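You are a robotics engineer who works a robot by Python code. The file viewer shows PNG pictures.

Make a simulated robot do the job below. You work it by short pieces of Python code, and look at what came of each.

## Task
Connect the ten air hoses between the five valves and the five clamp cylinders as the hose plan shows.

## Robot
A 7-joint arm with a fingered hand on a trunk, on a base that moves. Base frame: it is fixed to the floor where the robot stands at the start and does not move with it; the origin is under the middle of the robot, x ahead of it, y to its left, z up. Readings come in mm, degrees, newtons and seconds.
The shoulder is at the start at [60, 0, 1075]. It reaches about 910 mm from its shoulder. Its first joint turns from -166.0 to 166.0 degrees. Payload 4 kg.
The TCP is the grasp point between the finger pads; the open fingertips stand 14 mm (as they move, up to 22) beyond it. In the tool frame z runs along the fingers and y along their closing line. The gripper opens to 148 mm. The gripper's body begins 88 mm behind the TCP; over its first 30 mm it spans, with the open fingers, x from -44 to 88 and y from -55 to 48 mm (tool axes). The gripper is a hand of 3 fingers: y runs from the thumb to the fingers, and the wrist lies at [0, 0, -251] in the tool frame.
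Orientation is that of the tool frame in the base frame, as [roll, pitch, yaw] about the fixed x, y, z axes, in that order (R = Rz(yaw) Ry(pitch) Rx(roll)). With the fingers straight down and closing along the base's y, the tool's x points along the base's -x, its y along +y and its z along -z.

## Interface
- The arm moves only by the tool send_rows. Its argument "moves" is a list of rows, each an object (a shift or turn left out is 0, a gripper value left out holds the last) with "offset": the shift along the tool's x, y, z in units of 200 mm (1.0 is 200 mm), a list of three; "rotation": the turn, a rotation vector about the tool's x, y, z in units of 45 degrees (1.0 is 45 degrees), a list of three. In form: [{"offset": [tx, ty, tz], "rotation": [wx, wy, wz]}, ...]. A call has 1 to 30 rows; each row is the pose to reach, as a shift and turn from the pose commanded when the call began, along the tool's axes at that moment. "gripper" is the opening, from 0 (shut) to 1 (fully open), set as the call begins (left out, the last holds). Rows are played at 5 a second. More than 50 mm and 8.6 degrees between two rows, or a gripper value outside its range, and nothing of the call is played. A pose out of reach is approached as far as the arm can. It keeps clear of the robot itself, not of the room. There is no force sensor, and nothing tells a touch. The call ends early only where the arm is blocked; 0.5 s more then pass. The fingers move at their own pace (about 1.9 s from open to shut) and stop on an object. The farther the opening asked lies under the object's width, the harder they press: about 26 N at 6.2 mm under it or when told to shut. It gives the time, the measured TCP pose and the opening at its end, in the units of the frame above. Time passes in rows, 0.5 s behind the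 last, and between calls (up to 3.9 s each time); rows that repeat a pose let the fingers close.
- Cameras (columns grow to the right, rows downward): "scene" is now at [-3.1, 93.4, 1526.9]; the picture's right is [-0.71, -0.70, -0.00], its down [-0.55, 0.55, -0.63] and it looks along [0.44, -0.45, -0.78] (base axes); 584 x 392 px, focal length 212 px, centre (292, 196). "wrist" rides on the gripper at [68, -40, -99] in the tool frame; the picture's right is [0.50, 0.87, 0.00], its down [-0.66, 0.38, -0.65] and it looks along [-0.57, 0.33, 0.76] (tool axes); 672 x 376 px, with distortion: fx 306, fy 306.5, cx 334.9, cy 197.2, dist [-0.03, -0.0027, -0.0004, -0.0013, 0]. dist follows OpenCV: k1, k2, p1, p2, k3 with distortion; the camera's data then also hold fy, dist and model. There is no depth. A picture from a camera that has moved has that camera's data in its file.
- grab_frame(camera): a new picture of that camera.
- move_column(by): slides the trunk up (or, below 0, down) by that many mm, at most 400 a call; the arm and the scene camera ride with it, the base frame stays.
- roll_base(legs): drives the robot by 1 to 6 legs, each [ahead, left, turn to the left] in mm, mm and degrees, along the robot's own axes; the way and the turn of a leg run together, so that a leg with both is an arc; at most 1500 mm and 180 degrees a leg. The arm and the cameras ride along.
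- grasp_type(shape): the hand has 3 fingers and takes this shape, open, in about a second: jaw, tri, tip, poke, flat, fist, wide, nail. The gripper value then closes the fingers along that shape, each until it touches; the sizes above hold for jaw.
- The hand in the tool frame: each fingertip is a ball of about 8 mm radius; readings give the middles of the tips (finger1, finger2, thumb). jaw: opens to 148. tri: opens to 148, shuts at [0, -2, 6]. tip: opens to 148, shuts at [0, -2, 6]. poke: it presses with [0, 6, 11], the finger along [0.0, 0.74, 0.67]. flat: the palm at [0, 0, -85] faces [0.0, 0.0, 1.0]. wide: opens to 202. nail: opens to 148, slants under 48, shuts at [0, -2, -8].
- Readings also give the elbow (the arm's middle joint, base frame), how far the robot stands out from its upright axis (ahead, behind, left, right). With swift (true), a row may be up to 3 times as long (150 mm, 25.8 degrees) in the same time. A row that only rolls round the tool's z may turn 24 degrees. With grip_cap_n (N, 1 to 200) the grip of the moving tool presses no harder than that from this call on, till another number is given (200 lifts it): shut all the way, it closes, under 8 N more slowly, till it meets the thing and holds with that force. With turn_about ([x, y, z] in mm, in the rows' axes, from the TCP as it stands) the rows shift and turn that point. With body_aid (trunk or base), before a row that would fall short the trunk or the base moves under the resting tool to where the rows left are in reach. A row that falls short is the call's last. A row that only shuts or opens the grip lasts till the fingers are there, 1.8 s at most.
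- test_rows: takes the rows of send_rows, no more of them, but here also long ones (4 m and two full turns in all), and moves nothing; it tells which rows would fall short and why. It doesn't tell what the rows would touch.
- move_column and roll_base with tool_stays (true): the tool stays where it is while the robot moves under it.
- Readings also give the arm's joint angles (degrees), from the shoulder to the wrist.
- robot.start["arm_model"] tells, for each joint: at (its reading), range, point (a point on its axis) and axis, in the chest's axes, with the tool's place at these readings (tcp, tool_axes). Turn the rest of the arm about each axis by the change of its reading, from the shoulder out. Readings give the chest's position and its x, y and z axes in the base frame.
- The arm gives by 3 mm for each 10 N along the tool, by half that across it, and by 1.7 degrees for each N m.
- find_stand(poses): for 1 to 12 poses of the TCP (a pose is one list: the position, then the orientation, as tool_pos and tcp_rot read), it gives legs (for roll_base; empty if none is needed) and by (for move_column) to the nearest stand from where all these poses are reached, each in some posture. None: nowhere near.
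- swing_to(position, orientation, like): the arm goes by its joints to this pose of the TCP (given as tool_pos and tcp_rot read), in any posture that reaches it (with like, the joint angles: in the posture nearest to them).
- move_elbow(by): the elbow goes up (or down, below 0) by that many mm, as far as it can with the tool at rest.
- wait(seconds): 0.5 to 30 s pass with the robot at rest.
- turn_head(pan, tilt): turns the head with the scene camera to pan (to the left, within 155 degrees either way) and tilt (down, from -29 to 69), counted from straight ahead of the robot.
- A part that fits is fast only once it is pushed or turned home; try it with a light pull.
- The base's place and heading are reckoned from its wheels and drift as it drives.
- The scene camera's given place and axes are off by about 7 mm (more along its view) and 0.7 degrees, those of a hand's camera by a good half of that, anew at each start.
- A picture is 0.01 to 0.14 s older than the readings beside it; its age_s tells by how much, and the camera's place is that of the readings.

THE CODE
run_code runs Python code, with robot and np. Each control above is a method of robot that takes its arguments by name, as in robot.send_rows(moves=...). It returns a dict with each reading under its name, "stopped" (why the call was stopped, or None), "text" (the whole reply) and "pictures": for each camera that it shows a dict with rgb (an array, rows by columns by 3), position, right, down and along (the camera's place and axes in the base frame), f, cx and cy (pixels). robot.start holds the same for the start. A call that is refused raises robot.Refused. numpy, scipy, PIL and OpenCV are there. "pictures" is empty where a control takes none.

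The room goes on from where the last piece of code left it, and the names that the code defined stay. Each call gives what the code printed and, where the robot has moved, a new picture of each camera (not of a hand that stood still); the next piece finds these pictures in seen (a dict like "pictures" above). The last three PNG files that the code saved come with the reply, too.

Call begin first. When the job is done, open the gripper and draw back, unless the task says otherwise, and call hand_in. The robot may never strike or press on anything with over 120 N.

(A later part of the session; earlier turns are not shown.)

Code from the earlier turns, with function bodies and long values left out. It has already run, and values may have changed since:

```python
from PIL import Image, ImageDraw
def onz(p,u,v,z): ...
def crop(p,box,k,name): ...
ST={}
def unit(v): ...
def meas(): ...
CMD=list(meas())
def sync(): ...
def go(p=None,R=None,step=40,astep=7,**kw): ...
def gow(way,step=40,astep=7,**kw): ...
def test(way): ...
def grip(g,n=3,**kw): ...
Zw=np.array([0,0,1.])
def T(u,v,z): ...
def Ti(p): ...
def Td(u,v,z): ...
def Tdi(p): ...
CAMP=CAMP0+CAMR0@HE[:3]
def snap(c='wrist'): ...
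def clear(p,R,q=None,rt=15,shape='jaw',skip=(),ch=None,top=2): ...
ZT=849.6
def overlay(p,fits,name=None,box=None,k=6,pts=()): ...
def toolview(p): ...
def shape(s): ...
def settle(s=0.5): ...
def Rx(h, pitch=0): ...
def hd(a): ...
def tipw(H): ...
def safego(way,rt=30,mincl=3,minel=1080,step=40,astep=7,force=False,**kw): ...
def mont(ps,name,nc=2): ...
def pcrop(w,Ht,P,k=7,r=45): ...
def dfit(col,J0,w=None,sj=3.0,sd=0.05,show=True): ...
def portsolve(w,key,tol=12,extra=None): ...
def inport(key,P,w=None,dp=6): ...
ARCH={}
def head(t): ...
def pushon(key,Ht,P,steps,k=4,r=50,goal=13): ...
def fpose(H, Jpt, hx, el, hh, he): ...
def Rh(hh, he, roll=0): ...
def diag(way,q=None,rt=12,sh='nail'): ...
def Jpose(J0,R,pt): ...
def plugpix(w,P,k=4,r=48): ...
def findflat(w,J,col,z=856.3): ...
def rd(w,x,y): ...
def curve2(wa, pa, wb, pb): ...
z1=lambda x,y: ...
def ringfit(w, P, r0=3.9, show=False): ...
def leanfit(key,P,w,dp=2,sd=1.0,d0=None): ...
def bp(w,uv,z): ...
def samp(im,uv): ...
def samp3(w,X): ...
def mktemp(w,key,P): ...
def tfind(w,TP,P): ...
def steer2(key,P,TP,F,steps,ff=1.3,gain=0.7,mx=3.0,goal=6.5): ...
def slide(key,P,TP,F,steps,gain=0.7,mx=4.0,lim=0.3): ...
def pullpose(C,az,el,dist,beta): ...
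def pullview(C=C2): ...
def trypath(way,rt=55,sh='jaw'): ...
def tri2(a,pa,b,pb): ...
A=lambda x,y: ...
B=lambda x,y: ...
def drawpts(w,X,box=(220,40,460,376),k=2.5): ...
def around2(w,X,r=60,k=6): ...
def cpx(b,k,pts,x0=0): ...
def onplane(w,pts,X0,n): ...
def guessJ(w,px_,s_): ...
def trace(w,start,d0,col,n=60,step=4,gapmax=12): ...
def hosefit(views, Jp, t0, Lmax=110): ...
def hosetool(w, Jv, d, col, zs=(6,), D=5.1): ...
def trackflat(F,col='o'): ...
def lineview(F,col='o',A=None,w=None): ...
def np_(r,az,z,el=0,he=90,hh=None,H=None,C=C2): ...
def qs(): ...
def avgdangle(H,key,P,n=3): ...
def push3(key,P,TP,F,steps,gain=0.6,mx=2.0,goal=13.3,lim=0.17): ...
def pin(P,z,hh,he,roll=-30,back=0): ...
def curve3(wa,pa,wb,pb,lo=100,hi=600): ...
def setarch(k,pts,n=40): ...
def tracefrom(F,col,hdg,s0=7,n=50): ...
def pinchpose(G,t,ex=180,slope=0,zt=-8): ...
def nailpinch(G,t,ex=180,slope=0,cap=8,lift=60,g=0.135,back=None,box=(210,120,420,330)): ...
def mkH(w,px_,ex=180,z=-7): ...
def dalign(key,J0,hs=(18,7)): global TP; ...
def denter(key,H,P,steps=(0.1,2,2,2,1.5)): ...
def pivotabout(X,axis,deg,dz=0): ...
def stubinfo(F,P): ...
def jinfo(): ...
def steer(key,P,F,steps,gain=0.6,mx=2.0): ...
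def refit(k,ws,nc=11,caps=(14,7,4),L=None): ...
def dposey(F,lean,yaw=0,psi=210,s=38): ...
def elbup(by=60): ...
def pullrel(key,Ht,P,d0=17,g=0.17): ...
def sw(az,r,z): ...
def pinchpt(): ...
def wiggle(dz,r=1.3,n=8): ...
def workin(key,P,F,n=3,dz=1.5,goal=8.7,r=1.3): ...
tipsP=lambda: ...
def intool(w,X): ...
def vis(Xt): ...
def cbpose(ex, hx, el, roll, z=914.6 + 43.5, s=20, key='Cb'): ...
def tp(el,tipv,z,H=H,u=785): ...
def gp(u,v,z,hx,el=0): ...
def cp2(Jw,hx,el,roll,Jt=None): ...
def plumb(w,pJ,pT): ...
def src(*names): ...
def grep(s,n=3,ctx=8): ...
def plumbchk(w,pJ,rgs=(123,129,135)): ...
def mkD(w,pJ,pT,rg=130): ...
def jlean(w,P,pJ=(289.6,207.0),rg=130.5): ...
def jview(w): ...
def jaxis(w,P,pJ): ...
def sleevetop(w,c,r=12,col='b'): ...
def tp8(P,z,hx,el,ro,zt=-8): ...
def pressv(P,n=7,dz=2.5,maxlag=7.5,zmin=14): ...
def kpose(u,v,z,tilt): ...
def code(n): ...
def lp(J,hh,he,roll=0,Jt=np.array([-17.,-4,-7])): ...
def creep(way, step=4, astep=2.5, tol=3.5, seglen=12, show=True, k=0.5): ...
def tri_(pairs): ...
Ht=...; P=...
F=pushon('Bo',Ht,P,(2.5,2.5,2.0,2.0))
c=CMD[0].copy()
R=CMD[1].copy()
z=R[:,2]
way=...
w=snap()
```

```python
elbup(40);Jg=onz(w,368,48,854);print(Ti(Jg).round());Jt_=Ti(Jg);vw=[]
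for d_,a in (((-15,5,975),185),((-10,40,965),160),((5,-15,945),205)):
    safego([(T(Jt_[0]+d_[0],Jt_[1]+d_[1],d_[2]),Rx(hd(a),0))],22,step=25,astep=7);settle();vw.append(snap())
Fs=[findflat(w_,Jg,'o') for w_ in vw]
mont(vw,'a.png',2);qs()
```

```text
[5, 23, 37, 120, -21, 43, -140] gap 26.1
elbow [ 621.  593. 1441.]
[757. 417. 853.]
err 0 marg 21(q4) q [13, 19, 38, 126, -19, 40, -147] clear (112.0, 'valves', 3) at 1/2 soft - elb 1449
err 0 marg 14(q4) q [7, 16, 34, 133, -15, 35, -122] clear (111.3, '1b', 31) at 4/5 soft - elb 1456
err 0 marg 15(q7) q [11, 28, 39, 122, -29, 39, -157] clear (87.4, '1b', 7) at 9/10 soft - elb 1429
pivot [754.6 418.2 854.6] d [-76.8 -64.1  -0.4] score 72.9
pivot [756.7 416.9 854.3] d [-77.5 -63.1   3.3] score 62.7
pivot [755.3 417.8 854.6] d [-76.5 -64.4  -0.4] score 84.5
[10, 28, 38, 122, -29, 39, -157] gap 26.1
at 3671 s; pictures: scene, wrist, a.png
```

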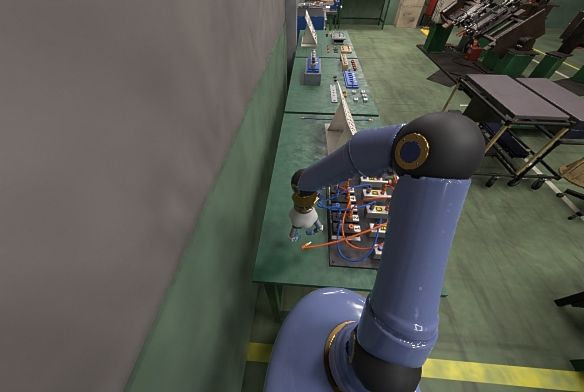

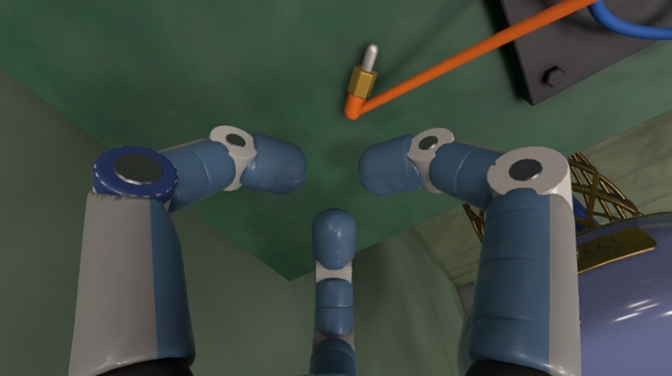

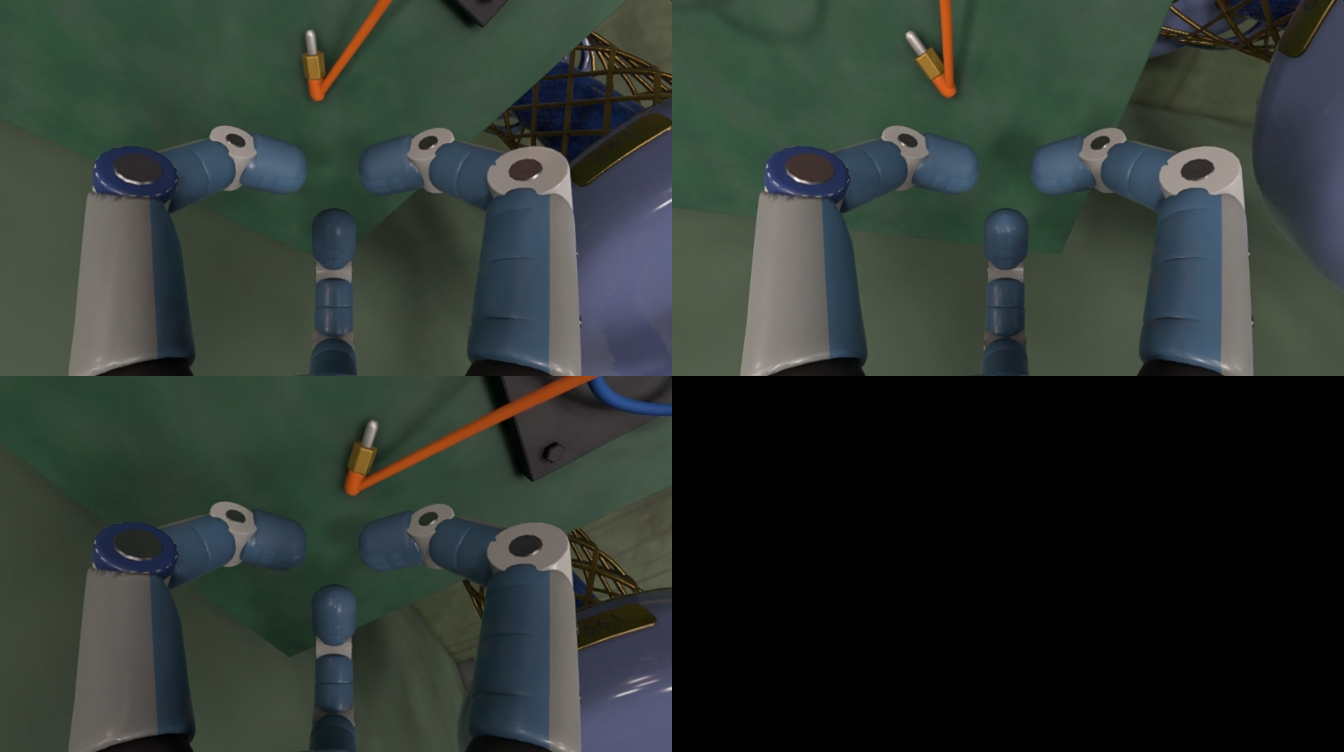

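```python
tr=[trace(vw[0],(331,80),unit(np.array([0.6,-0.85])),'o',n=30,step=3),trace(vw[1],(277,72),unit(np.array([-0.05,-1])),'o',n=23,step=3),trace(vw[2],(375,103),unit(np.array([1,-0.48])),'o',n=60,step=3)]
print([len(t_) for t_ in tr]);Jp=np.mean([F_['Jp'] for F_ in Fs],0);Jp[2]=max(Jp[2],T(0,0,854.2)[2])
vs=[(w_,t_,F_['Jp']) for w_,t_,F_ in zip(vw,tr,Fs)]
Q=hosefit(vs,Jp,unit(hd(5)-0.6*Zw));print(Ti(Q[[0,10,21,32,40,60,100]]).round(1))
mont([drawpts(w_,Q[::6]-Jp+Jv,(230,0,530,160),2) for w_,_,Jv in vs],'a.png',2)
```

```text
[30, 23, 55]
cost 2.3 [(15, 4, 23), (25, 3, 21), (40, 2, 20), (60, 3, 19), (100, 3, 19)]
[[755.5 417.6 854.5]
 [746.4 416.9 858.5]
 [736.1 416.5 862.3]
 [725.5 416.2 865.6]
 [717.9 416.  868. ]
 [699.  415.1 874.3]
 [661.2 413.4 887.4]]
at 3671 s; pictures: a.png
```

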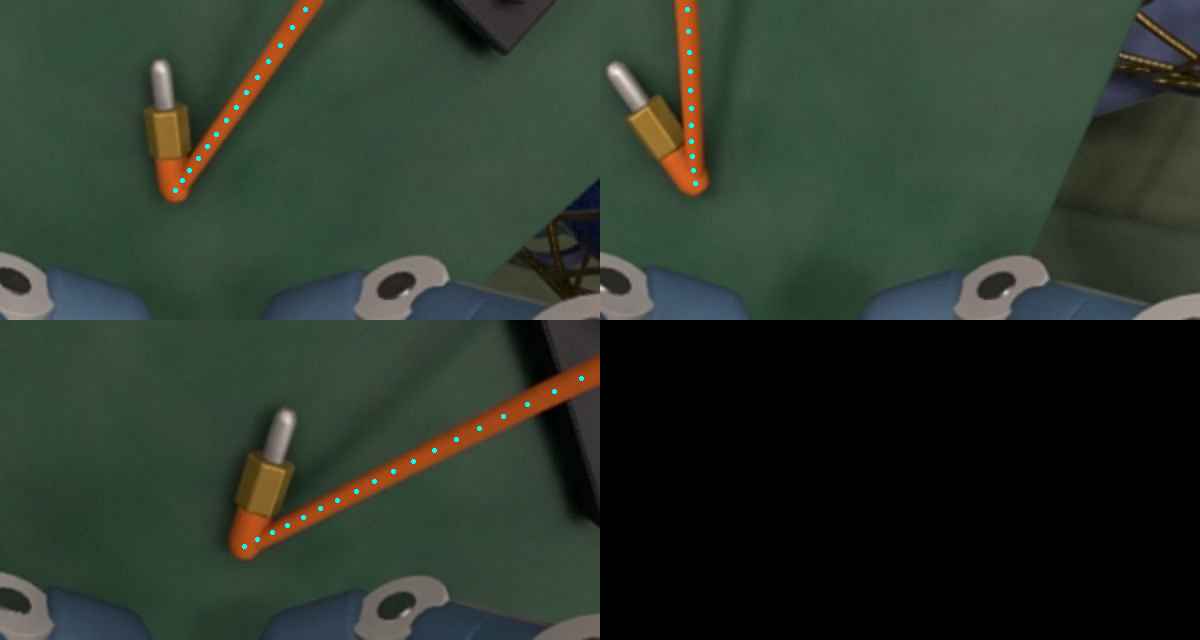

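```python
shape('jaw');grip(0.0,n=8,grip_cap_n=5);Jt_=Ti(Jp);J00=Jt_.copy();R=Rx(hd(175),0)
safego([sw(203,54,900)],9,step=20);settle();lag=meas()[0]-CMD[0];print(Tdi(lag));w0=snap()
zc=ZT+10.3-lag[2]
gow([sw(203,54,zc)],step=6);w1=snap();print(Ti(meas()[0]))
ps=[]
for a,r_,f_ in ((207,46,0),(220,39,0.1),(240,36,0.35),(260,35,0.6),(280,35,0.8),(300,35,0.95),(320,35,1),(332,35,1)):
    Jt_=J00+f_*np.array([3,14,0]);ps.append(sw(a,r_,zc))
gow(ps,step=6);w2=snap()
go(CMD[0]+[0,0,50],step=10);w3=snap();mont([w0,w1,w2,w3],'a.png',2)
```

```text
err 0 marg 18(q7) q [9, 30, 27, 125, -27, 30, -137] clear (42.0, 'table', 0) at 6/7 soft (-5, 'Bot', 3) elb 1421
[-0.6  0.8 -2.3]
[703.7 397.5 867.1]
at 3688 s; pictures: scene, wrist, a.png
```

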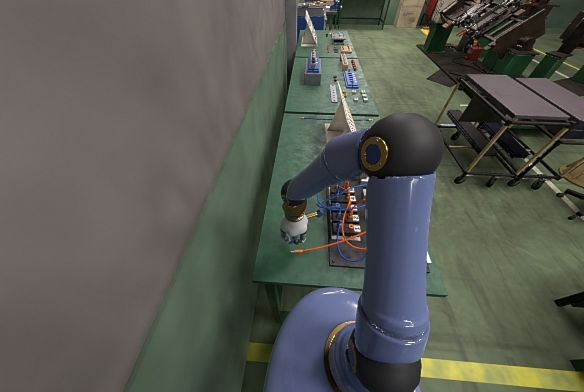

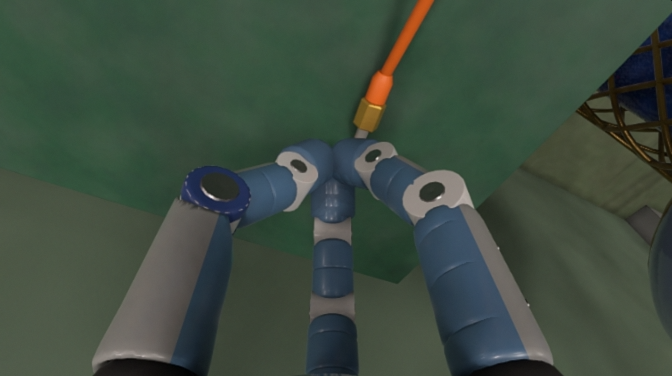

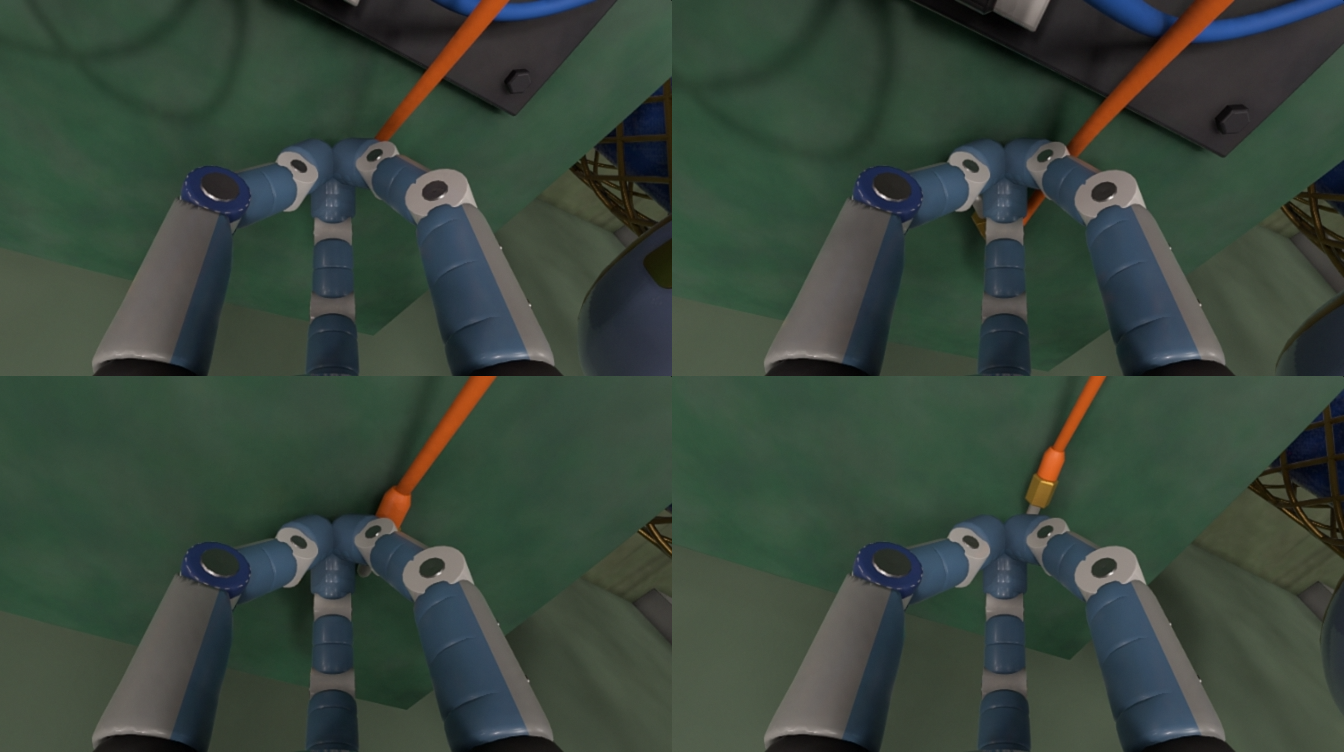

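```python
Jg=onz(w3,384,75,854);Jt_=Ti(Jg);print(Jt_.round());go(CMD[0]+Td(0,0,20),step=15);shape('nail');grip(0.17,n=5)
vw=[]
for d_,a in (((0,-18,922),205),((-8,22,912),160),((0,2,897),185)):
    safego([(T(Jt_[0]+d_[0],Jt_[1]+d_[1],d_[2]),Rx(hd(a),0))],22,step=25,astep=7);settle();vw.append(snap())
Fs=[findflat(w_,Jg,'o') for w_ in vw]
tr=[tracefrom(F_,'o',6,n=n_) for F_,n_ in zip(Fs,(55,30,45))];print([len(t_) for t_ in tr])
vs=[(w_,t_,F_['Jp']) for w_,t_,F_ in zip(vw,tr,Fs)];Jp=np.mean([F_['Jp'] for F_ in Fs],0);Jp[2]=max(Jp[2],T(0,0,854.2)[2])
Q=hosefit(vs,Jp,unit(hd(6)-0.35*Zw),Lmax=90);print(Ti(Q[[0,12,24,36,48,70,110]]).round(1))
mont([drawpts(w_,Q[::6]-Jp+Jv,(200,0,500,220),2) for w_,_,Jv in vs],'a.png',2)
```

```text
[756. 431. 853.]
err 0 marg 16(q7) q [8, 29, 35, 125, -30, 34, -156] clear (72.5, 'table', 0) at 5/6 soft (25, 'Bot', 3) elb 1425
err 0 marg 14(q4) q [-2, 24, 24, 133, -22, 26, -116] clear (62.5, 'table', 0) at 9/10 soft (25, 'Bot', 3) elb 1426
err 0 marg 14(q4) q [1, 30, 28, 129, -30, 27, -134] clear (47.5, 'table', 0) at 5/6 soft (27, 'Bot', 0) elb 1422
pivot [754.7 429.6 857. ] d [98.4 16.7 -5.3] score 65.8
pivot [754.  430.8 856.1] d [98.8 15.2 -1.6] score 23.3
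pivot [755.2 431.8 853.6] d [98.9 13.9  5.3] score 56.2
[54, 30, 45]
cost 7.1 [(15, 7, 20), (25, 7, 20), (40, 7, 19), (60, 6, 19), (100, 6, 18)]
[[754.6 430.8 855.5]
 [745.5 429.6 859. ]
 [736.3 428.6 862.2]
 [727.1 427.6 865.3]
 [717.8 426.6 868.6]
 [700.8 424.8 874.3]
 [669.5 422.4 883.3]]
at 3699 s; pictures: scene, wrist, a.png
```

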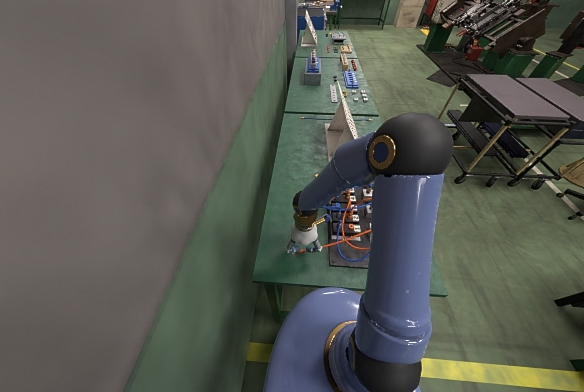

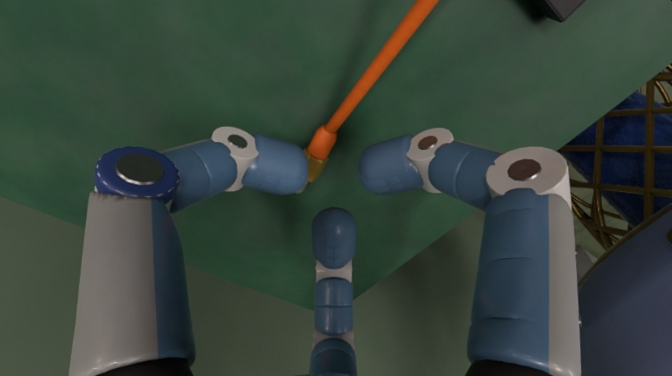

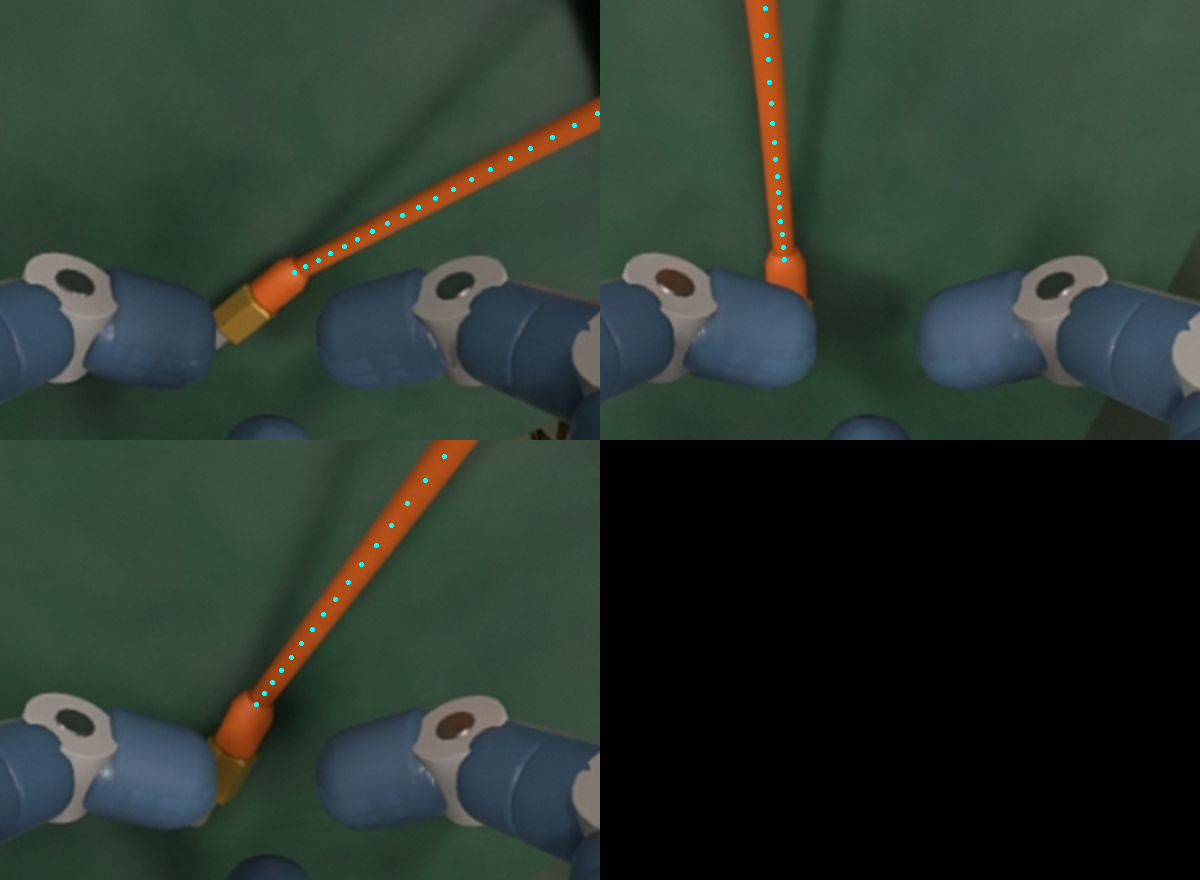

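```python
t=unit(Q[10]-Q[38]);G=Q[22].copy();G[2]=T(0,0,861.0)[2];print(head(t))
w2=nailpinch(G,t,slope=18,back=-3*unit(t*[1,1,0]),lift=62)
```

```text
6.3375384736028755
err 0 marg 19(q4) q [-22, 37, 12, 124, -43, 36, -115] clear (7.2, 'table', 15) at 4/5 soft (4, 'Bot', 24) elb 1393
lag [-0.8  0.5 -1.6]
at [0.2 1.  0.6]
closed 3.7 [[9.7, 6.9, -7.2], [-8.3, 6.9, -7.2], [-0.1, -11.1, -7.3]]
3.6 [[9.7, 6.9, -7.2], [-8.3, 6.9, -7.2], [-0.1, -11.1, -7.3]]
at 3708 s; pictures: scene, wrist, a.png
```

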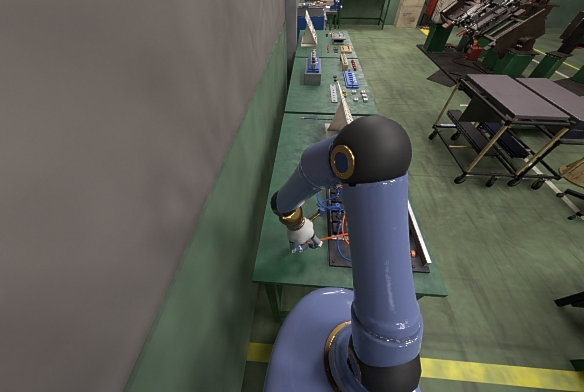

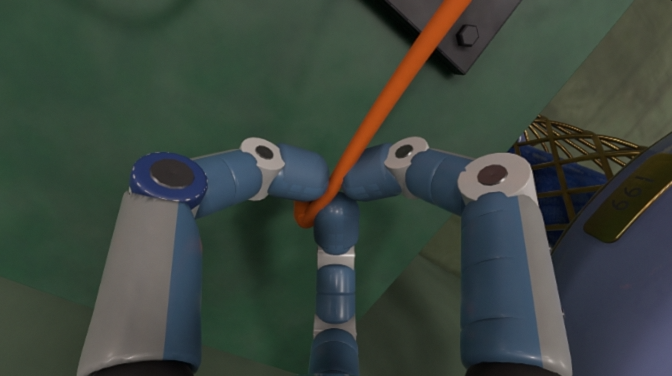

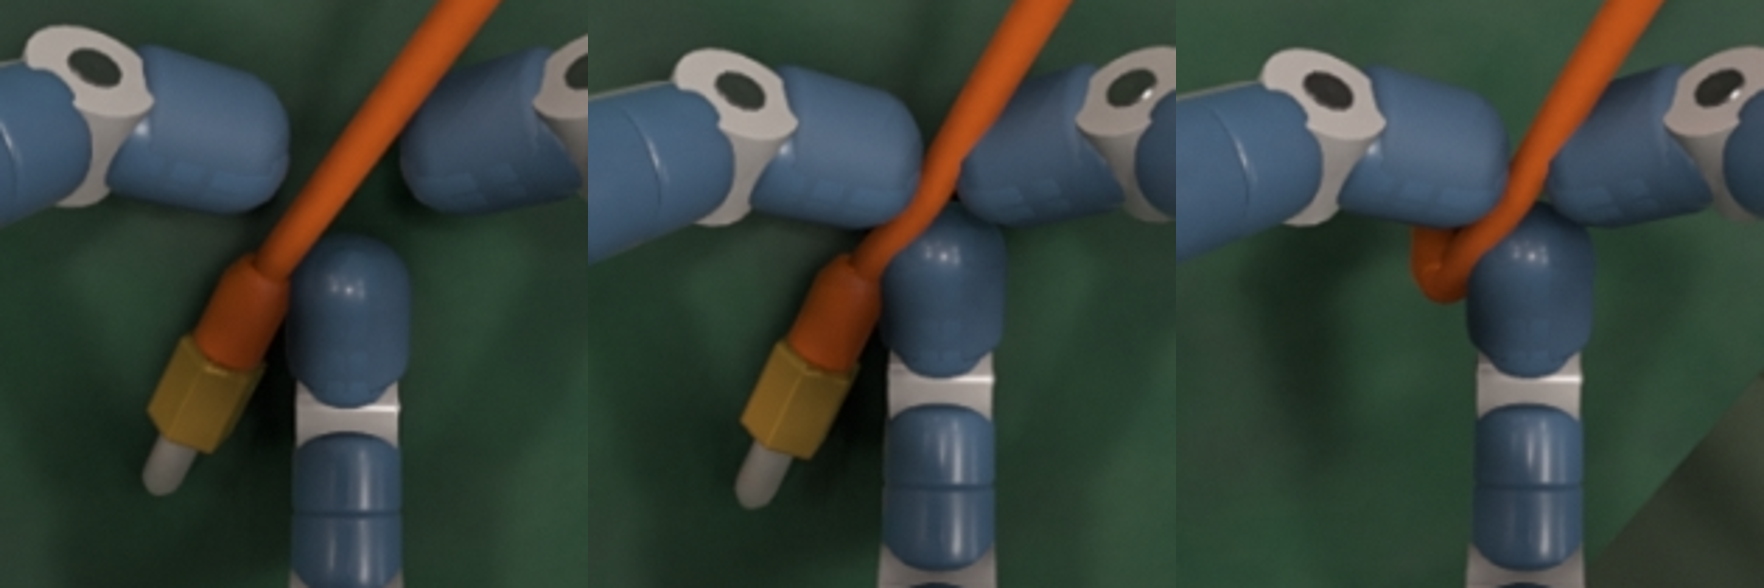

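```python
Hn=mkH(w2,(305,220));Hn['d']=unit(np.array([-1,-0.15,0.03]));Hn['tip']=Hn['J']+46*Hn['d']
print(grip(0,n=2,grip_cap_n=11));ARCH.pop('Bot')
way=[fpose(Hn,(725,420,975),190,35,15,55),fpose(Hn,(680,400,1010),200,58,25,32),fpose(Hn,(625,372,1020),210,80,35,10),fpose(Hn,(576,345,995),210,90,38,0),fpose(Hn,(575,345,955),210,90,38,0)]
q=diag(way);print(test(way).split('\n')[0])
```

```text
Jt [-20.   -2.6  -7. ]
(4.1, [[9.7, 6.9, -7.2], [-8.3, 6.9, -7.2], [-0.1, -11.1, -7.3]])
[705. 416. 980.] wr [ 838.  452. 1190.] [-22, 24, 16, 124, -45, 58, -128] err 0 (88.8, 'wall', 39) [(97, 'Db2b', 27), (103, 'Bb1b', 0)]
[ 664.  393. 1023.] wr [ 854.  482. 1162.] [-30, 26, 12, 127, -63, 72, -122] err 0 (73.2, 'wall', 39) [(92, 'Db2b', 27), (97, 'Bb1b', 24)]
[ 616.  366. 1038.] wr [ 817.  507. 1089.] [-35, 35, 4, 135, -85, 82, -108] err 0 (69.1, '1b', 15) [(74, 'Bb1b', 15), (80, 'Db2b', 27)]
[ 570.  340. 1015.] wr [ 768.  494. 1022.] [-33, 47, -3, 134, -97, 86, -97] err 0 (46.4, '1b', 19) [(35, 'Do2o', 25), (44, 'Db2b', 31)]
[569. 340. 975.] wr [767. 494. 982.] [-33, 55, -3, 131, -97, 87, -92] err 0 (13.2, '1b', 30) [(18, 'Db2b', 31), (19, 'Bb1b', 30)]
every row is in reach
at 3713 s; pictures: scene, wrist
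```

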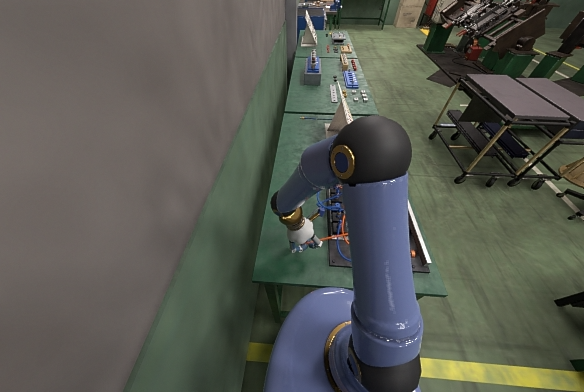

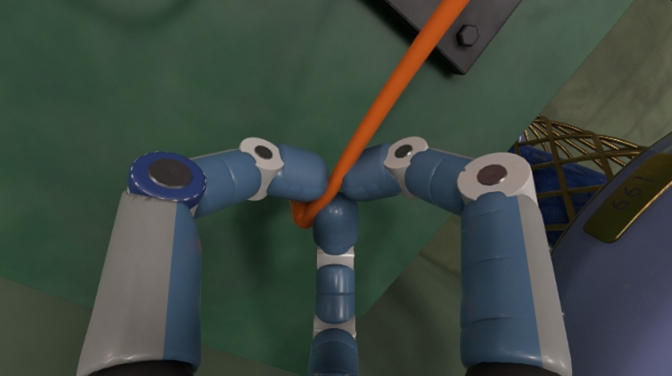

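```python
safego(way[:3],12,step=10,astep=3.5);settle(0.5);print(ST['finger_gap'])
safego(way[3:4],12,step=8,astep=3);settle(1.5);qs()
H=dfit('o',Hn['J']+[1,0,1],sj=3,sd=0.08);P=portsolve(H['w'],'1o');print('tip-P',Tdi(tipw(H)[0]-P));Image.fromarray(H['img']).save('b.png');crop(snap('scene'),(250,150,450,300),5,'a.png')
```

```text
err 0 marg 12(q4) q [-35, 35, 4, 135, -85, 82, -108] clear (69.1, '1b', 15) at 15/16 soft - elb 1401
3.8
err 0 marg 12(q4) q [-33, 47, -3, 134, -97, 86, -97] clear (46.4, '1b', 19) at 2/3 soft (35, 'Do2o', 25) elb 1347
[-33, 48, -3, 134, -97, 86, -97] gap 3.8
dangle tip [-63.  -10.4  -6.8] J [-17.9  -1.5  -6.3] off [ 3.1 -0.5] score 67.9 88 sd [0.5 0.1 0.4]
solve n 3 True d [-1.3 -0.5 -0.1] rot [ 0.2  0.1 -0. ] rms 0.1
tip-P [ 2.2 -0.  35.8]
at 3724 s; pictures: scene, wrist, b.png, a.png
```

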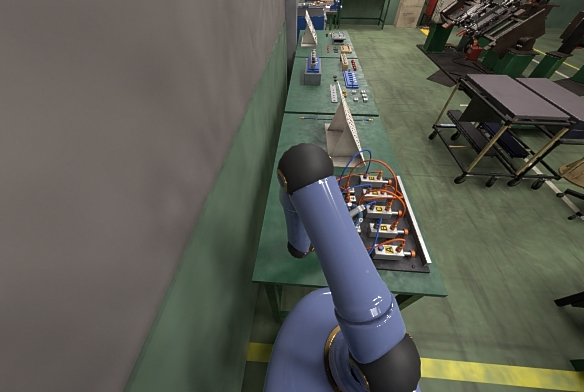

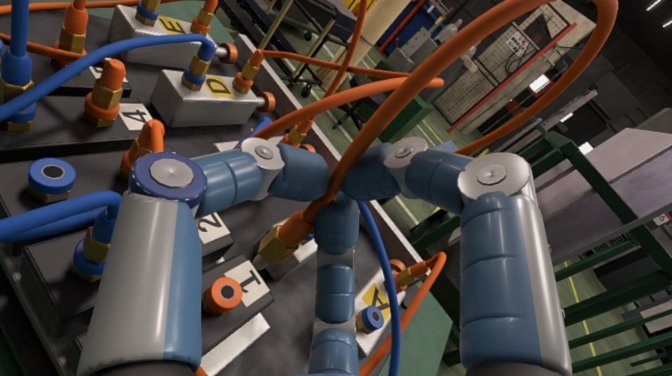

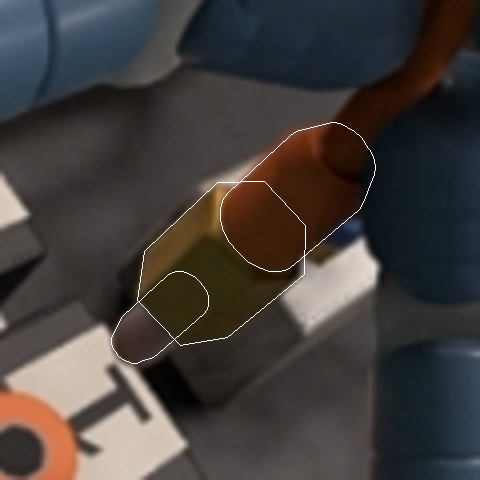

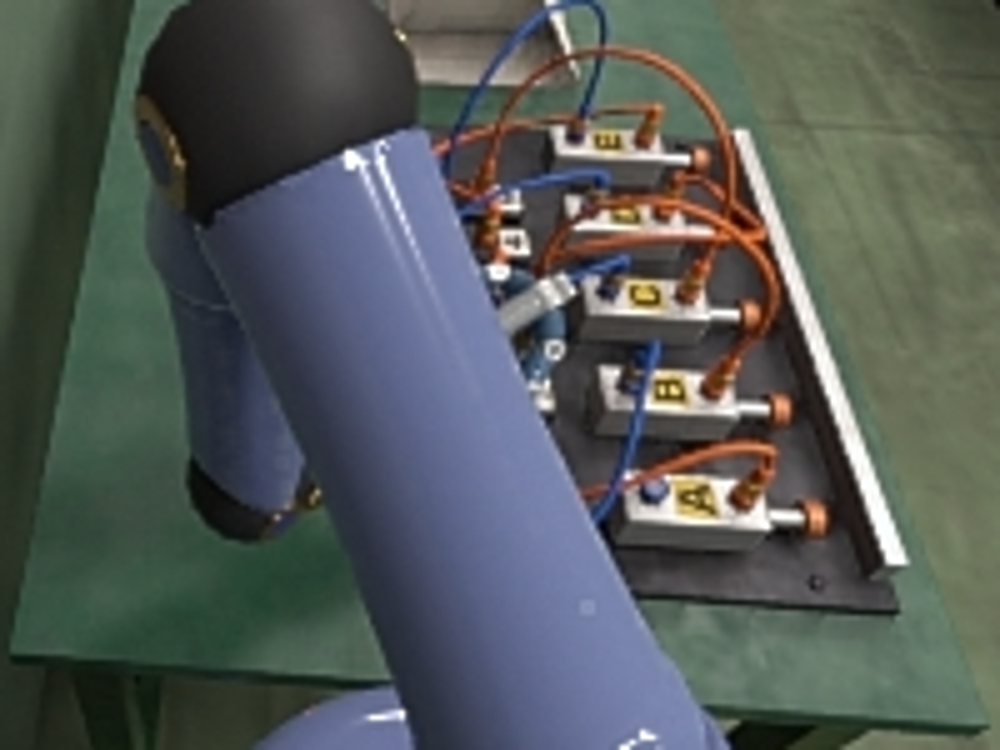

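```python
TP=mktemp(H['w'],'1o',P)
Hn=dict(J=H['J'].copy(),d=unit(np.array([-1,-0.04,0.06])));Hn['tip']=Hn['J']+46*Hn['d'];Pt=Ti(P)
safego([fpose(Hn,(Pt[0],Pt[1],Pt[2]+46+24),0,90,38,0)],12,step=4,astep=2);settle(1.5)
def dstep(key,H,P,h):
    H=dfit(key[1],H['J'],sj=1.5,sd=0.06);Pq=tfind(H['w'],TP,P);e=Pq-tipw(H)[0];print('P-tip',Tdi(e));go(CMD[0]+e+[0,0,h],step=2);settle(1.5);return H,Pq
H,P=dstep('1o',H,P,14);H,P=dstep('1o',H,P,7)
H=dfit('o',H['J'],sj=1.5,sd=0.06);Pq=tfind(H['w'],TP,P);print('P-tip',Tdi(Pq-tipw(H)[0]));Image.fromarray(overlay(toolview(H['w']),[H],k=6)).save('b.png');Image.fromarray(pcrop(H['w'],H,Pq,7,36)).save('a.png');print(clear(CMD[0]-[0,0,18],CMD[1],None,12,'nail',top=3))
```

```text
err 0 marg 13(q4) q [-32, 48, -2, 134, -97, 85, -90] clear (37.1, '1b', 18) at 1/2 soft (32, 'Do2o', 25) elb 1342
dangle tip [-63.4  -4.   -4.3] J [-17.5  -2.3  -6.9] off [-0.3  0.1] score 62.1 80 sd [0.5 0.1 0.4]
[port [-3.4 -0.5] ncc 1.00] P-tip [ -1.2  -0.5 -23.6]
dangle tip [-63.5  -3.8  -3.9] J [-17.7  -2.5  -7.5] off [-1.5 -0.2] score 61.7 81 sd [0.5 0.2 0.4]
[port [1.4 0.7] ncc 0.99] P-tip [  0.2   0.6 -15. ]
dangle tip [-62.6  -4.3  -3.9] J [-16.7  -2.4  -7.2] off [-0.8 -0.7] score 56.8 73 sd [0.5 0.2 0.4]
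[port [ 0.2 -0.2] ncc 0.92] P-tip [ 0.8  0.5 -6.9]
[(10.9, '1b', 30), (14.8, 'valves', 19), (17.2, '2b', 30)]
at 3733 s; pictures: scene, wrist, b.png, a.png
```

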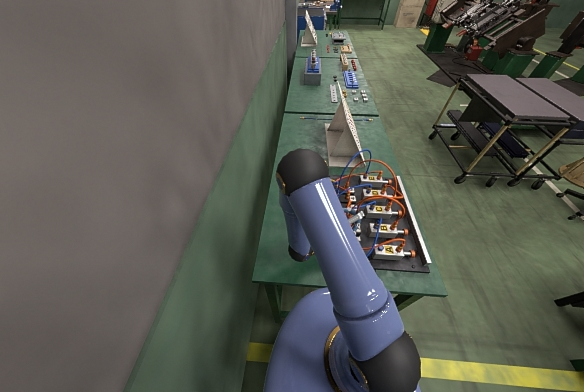

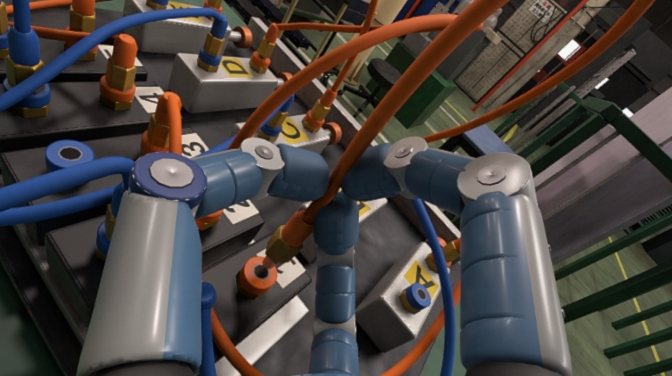

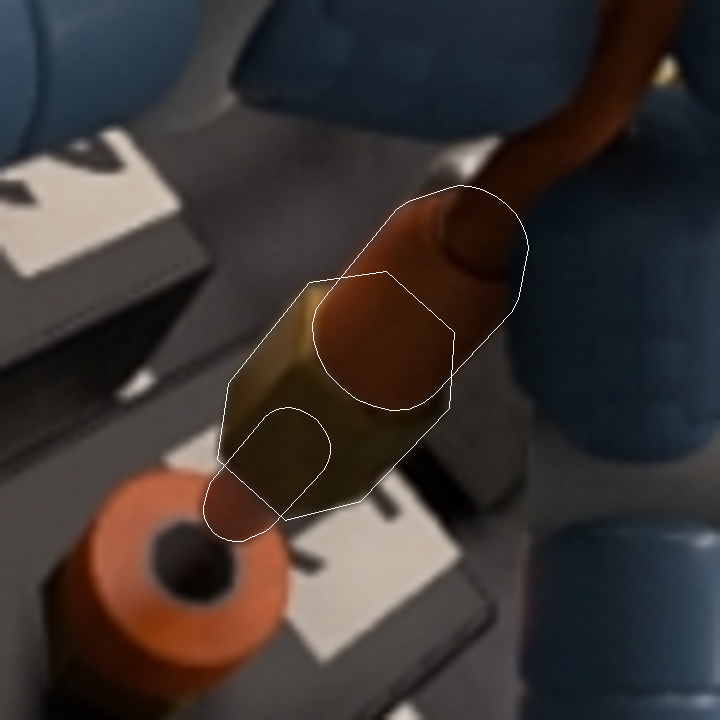

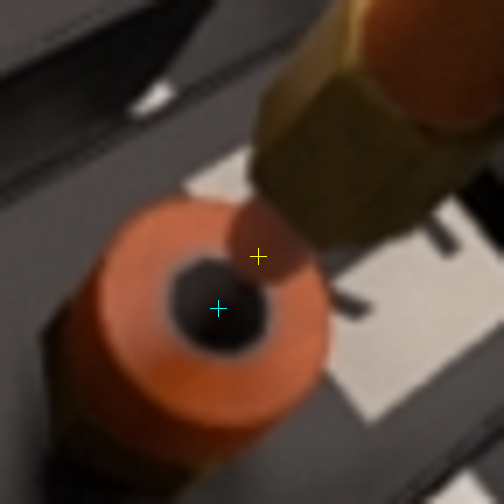

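```python
P=Pq.copy();H2=dict(H);H2['tip']=H['tip']-0.5*unit(H['tip']-CAMP)
Ht,P=denter('1o',H2,P,steps=(0.1,2,2,2,1.2));w=snap();Pq=tfind(w,TP,P);F=leanfit('1o',Pq,w,3,2);print(pinchpt())
```

```text
[port [-0. -0.] ncc 0.92] [port [ 0.7 -0.1] ncc 0.87] P-tip [-1.2  0.5 -4.9]
[port [ 0.4 -0.6] ncc 0.85] P-tip [ 0.6 -0.3 -4.5]
cmd -4.6 meas -4.2 lag [-0.  -0.3 -0.4] gap 3.8
cmd -2.6 meas -1.8 lag [-2.1  0.7 -0.8] gap 3.8
cmd -0.6 meas -1.1 lag [-0.4  0.2  0.5] gap 3.8
cmd 1.4 meas 0.5 lag [0.4 1.5 0.9] gap 3.8
cmd 2.6 meas 2.3 lag [-2.2  1.6  0.3] gap 3.7
[port [0.3 0.6] ncc 0.69] depth 2.2 lean(top) [ 0.7 -0. ] score 60.9 71 tcp-P [-8.2 -1.8 59.7]
[-0.8  1.9 55.8]
at 3744 s; pictures: scene, wrist, a.png
```

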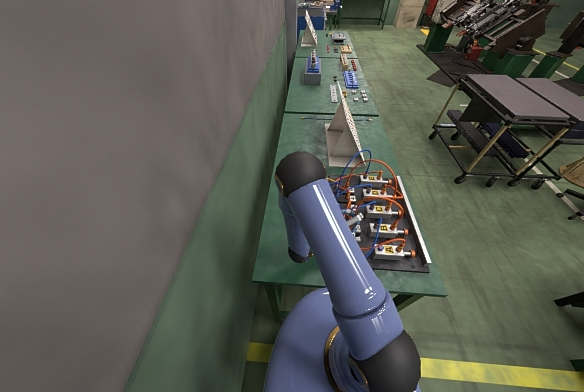

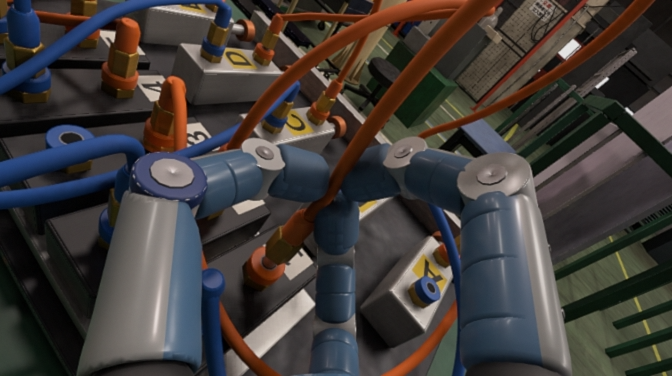

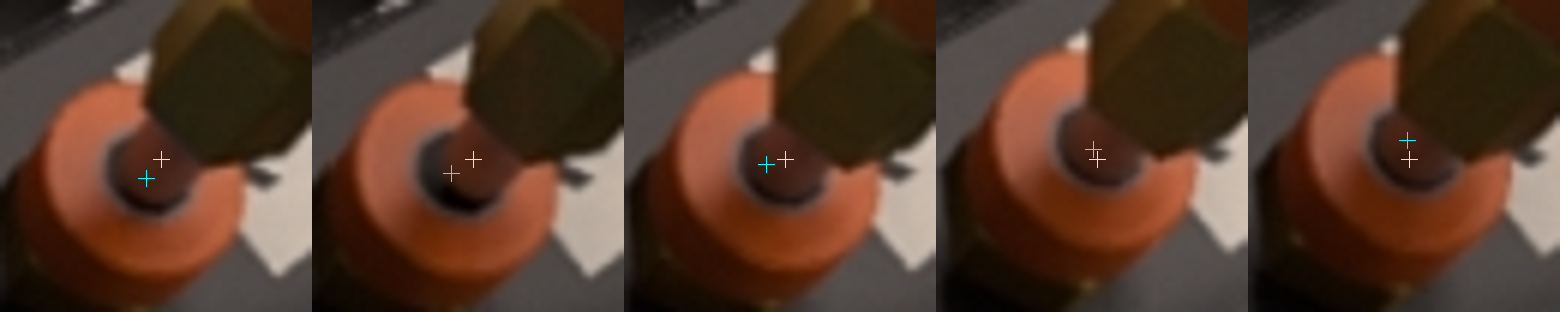

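```python
print(grip(0,n=2,grip_cap_n=19));F=workin('1o',P,F,n=4,dz=1.7,r=1.0,goal=8.3)
```

```text
(3.6, [[8.8, 4.6, -7.9], [-8.0, 6.1, -8.1], [-0.7, -10.0, -8.3]])
[port [-1.2  0.7] ncc 0.63] depth 3.7 lean(top) [0.9 0.1] score 52.4 63 tcp-P [-5.4 -3.2 57.5]
   pinch [ 0.4  0.5 53.6] 3.2 lag [-0.9  0.2 -0.2]
[port [1.3 0.1] ncc 0.61] depth 4.0 lean(top) [3.4 2.1] score 47.6 61 tcp-P [-8.3 -2.7 55.4]
   pinch [ 1.1  1.3 51.6] 3.8 lag [-0.8  0.3 -0.6]
[port [-0.6 -0.6] ncc 0.57] depth 4.1 lean(top) [0.8 1. ] score 46.6 58 tcp-P [-8.1 -1.8 55. ]
   pinch [-0.7  1.4 51.2] 3.9 lag [-0.8  1.5  0.7]
[port [ 0.4 -0.2] ncc 0.54] depth 6.9 lean(top) [-3.3 -1.3] score 48.5 63 tcp-P [-9.7 -3.3 54.9]
   pinch [-1.3  0.4 51.1] 3.9 lag [-1.   0.9  2.3]
at 3755 s; pictures: scene, wrist, a.png
```

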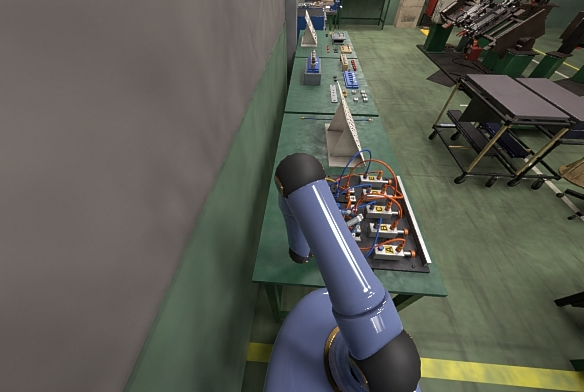

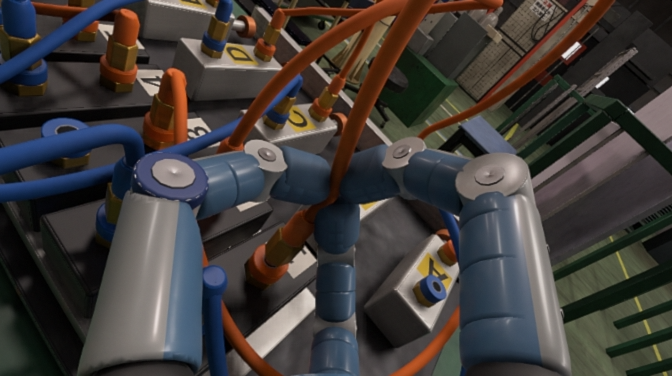

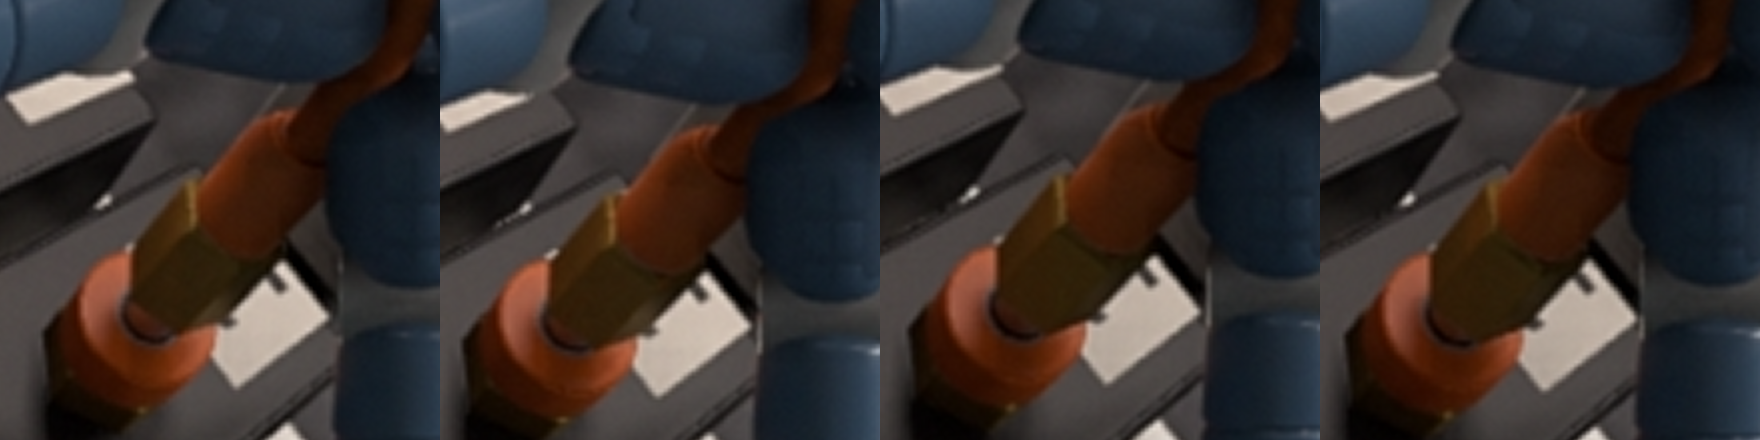

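```python
F=steer('1o',P,F,(1.8,1.8,1.8,1.8),gain=0.35,mx=0.8);print(pinchpt())
```

```text
[port [-0.9 -0.5] ncc 0.53] depth 6.3 lean(top) [3.5 0.8] score 37.5 49 tcp-P [-5.6 -1.8 52.4]
    gap 3.9 lag [-0.6  1.2  1.6]
[port [0.2 0.8] ncc 0.47] depth 10.4 lean(top) [-3.5  0.7] score 40.1 52 tcp-P [-8.4 -3.6 50.7]
    gap 3.9 lag [-1.6  0.8  1.7]
[port [1.2 0.1] ncc 0.32] depth 14.4 lean(top) [-7.  -0.2] score 37.1 46 tcp-P [-6.7 -3.8 48.7]
    gap 3.8 lag [0.2 0.1 1.5]
[ 2.3  0.3 44.8]
at 3757 s; pictures: scene, wrist, a.png
```

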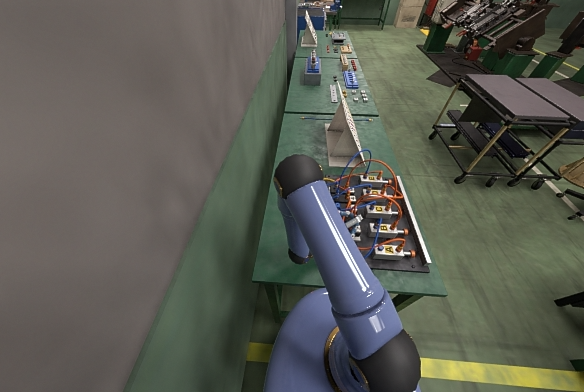

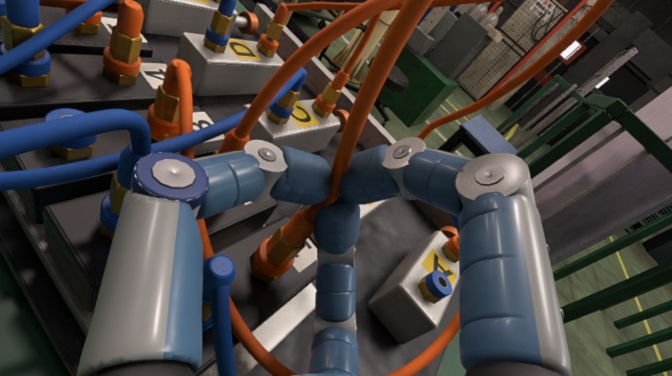

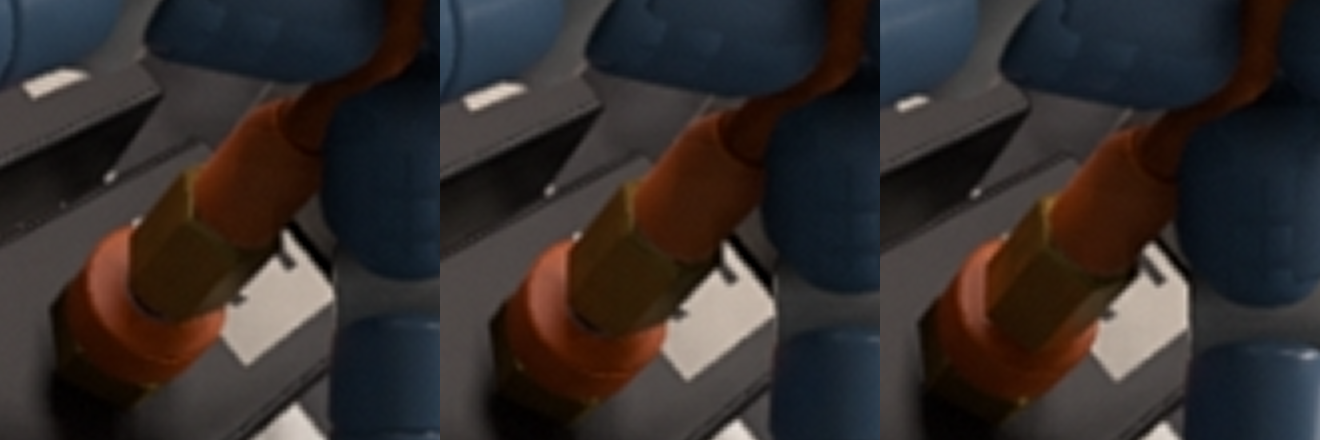

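```python
ims=[];z0=CMD[0][2]
for dz in (-1.5,-3,-4.5,-6,-1,3,5,0.5):
    go(np.r_[CMD[0][:2],z0+dz],step=1.5);w=snap();print(dz,'pinch',pinchpt(),'lag',Tdi(meas()[0]-CMD[0]),ST['finger_gap']);ims.append(plugpix(w,P+[0,0,10],3.5,50))
mont(ims,'a.png',4)
```

```text
-1.5 pinch [ 1.7  2.  43.6] lag [-0.5  1.7  1.8] 3.8
Traceback (most recent call last):
  File "code652", line 3, in <module>
    go(np.r_[CMD[0][:2],z0+dz],step=1.5);w=snap();print(dz,'pinch',pinchpt(),'lag',Tdi(meas()[0]-CMD[0]),ST['finger_gap']);ims.append(plugpix(w,P+[0,0,10],3.5,50))
                                                                                                                                      ~~~~~~~^^^^^^^^^^^^^^^^^^^^^
  File "code256", line 2, in plugpix
    c=proj(w,(P+[0,0,14])[None])[0];return np.array(Image.fromarray(w['rgb']).transform((2*r*k,2*r*k),Image.AFFINE,(1/k,0,c[0]-r+.5,0,1/k,c[1]-r+.5),Image.BICUBIC))
                                                    ~~~~~~~~~~~~~~~~~~~~~~~~~~~~~~~~~~~^^^^^^^^^^^^^^^^^^^^^^^^^^^^^^^^^^^^^^^^^^^^^^^^^^^^^^^^^^^^^^^^^^^^^^^^^^^^
TypeError: 'float' object cannot be interpreted as an integer
at 3758 s; pictures: scene, wrist
```

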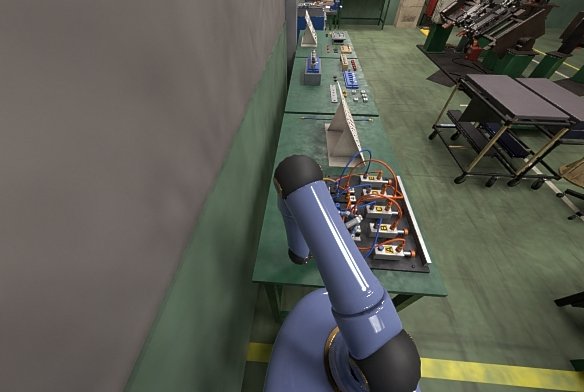

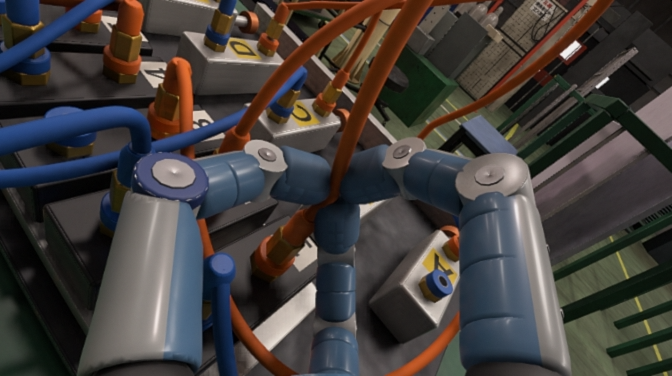

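```python
ims=[]
for dz in (-3,-4.5,-6,-1,3,5.5,1):
    go(np.r_[CMD[0][:2],z0+dz],step=1.5);w=snap();print(dz,'pinch',pinchpt(),'lag',Tdi(meas()[0]-CMD[0]),ST['finger_gap']);ims.append(plugpix(w,P+[0,0,0],4,45))
mont(ims,'a.png',4)
```

```text
-3 pinch [ 1.9  0.7 42.7] lag [-0.2  0.5  2.4] 3.8
-4.5 pinch [ 1.9  0.1 43.9] lag [-0.1 -0.   4.2] 3.8
-6 pinch [ 1.2  0.3 42.1] lag [-1.2  0.4  4. ] 3.8
-1 pinch [ 2.3  0.9 45.3] lag [0.3 0.5 2.5] 3.8
3 pinch [ 2.1  0.9 45.8] lag [-0.   0.4 -1. ] 3.8
5.5 pinch [ 2.8  1.6 46.1] lag [ 1.1  1.7 -2.7] 3.2
1 pinch [ 1.9 -0.9 45. ] lag [ 0.6 -0.3  0.5] 3.1
at 3763 s; pictures: scene, wrist, a.png
```

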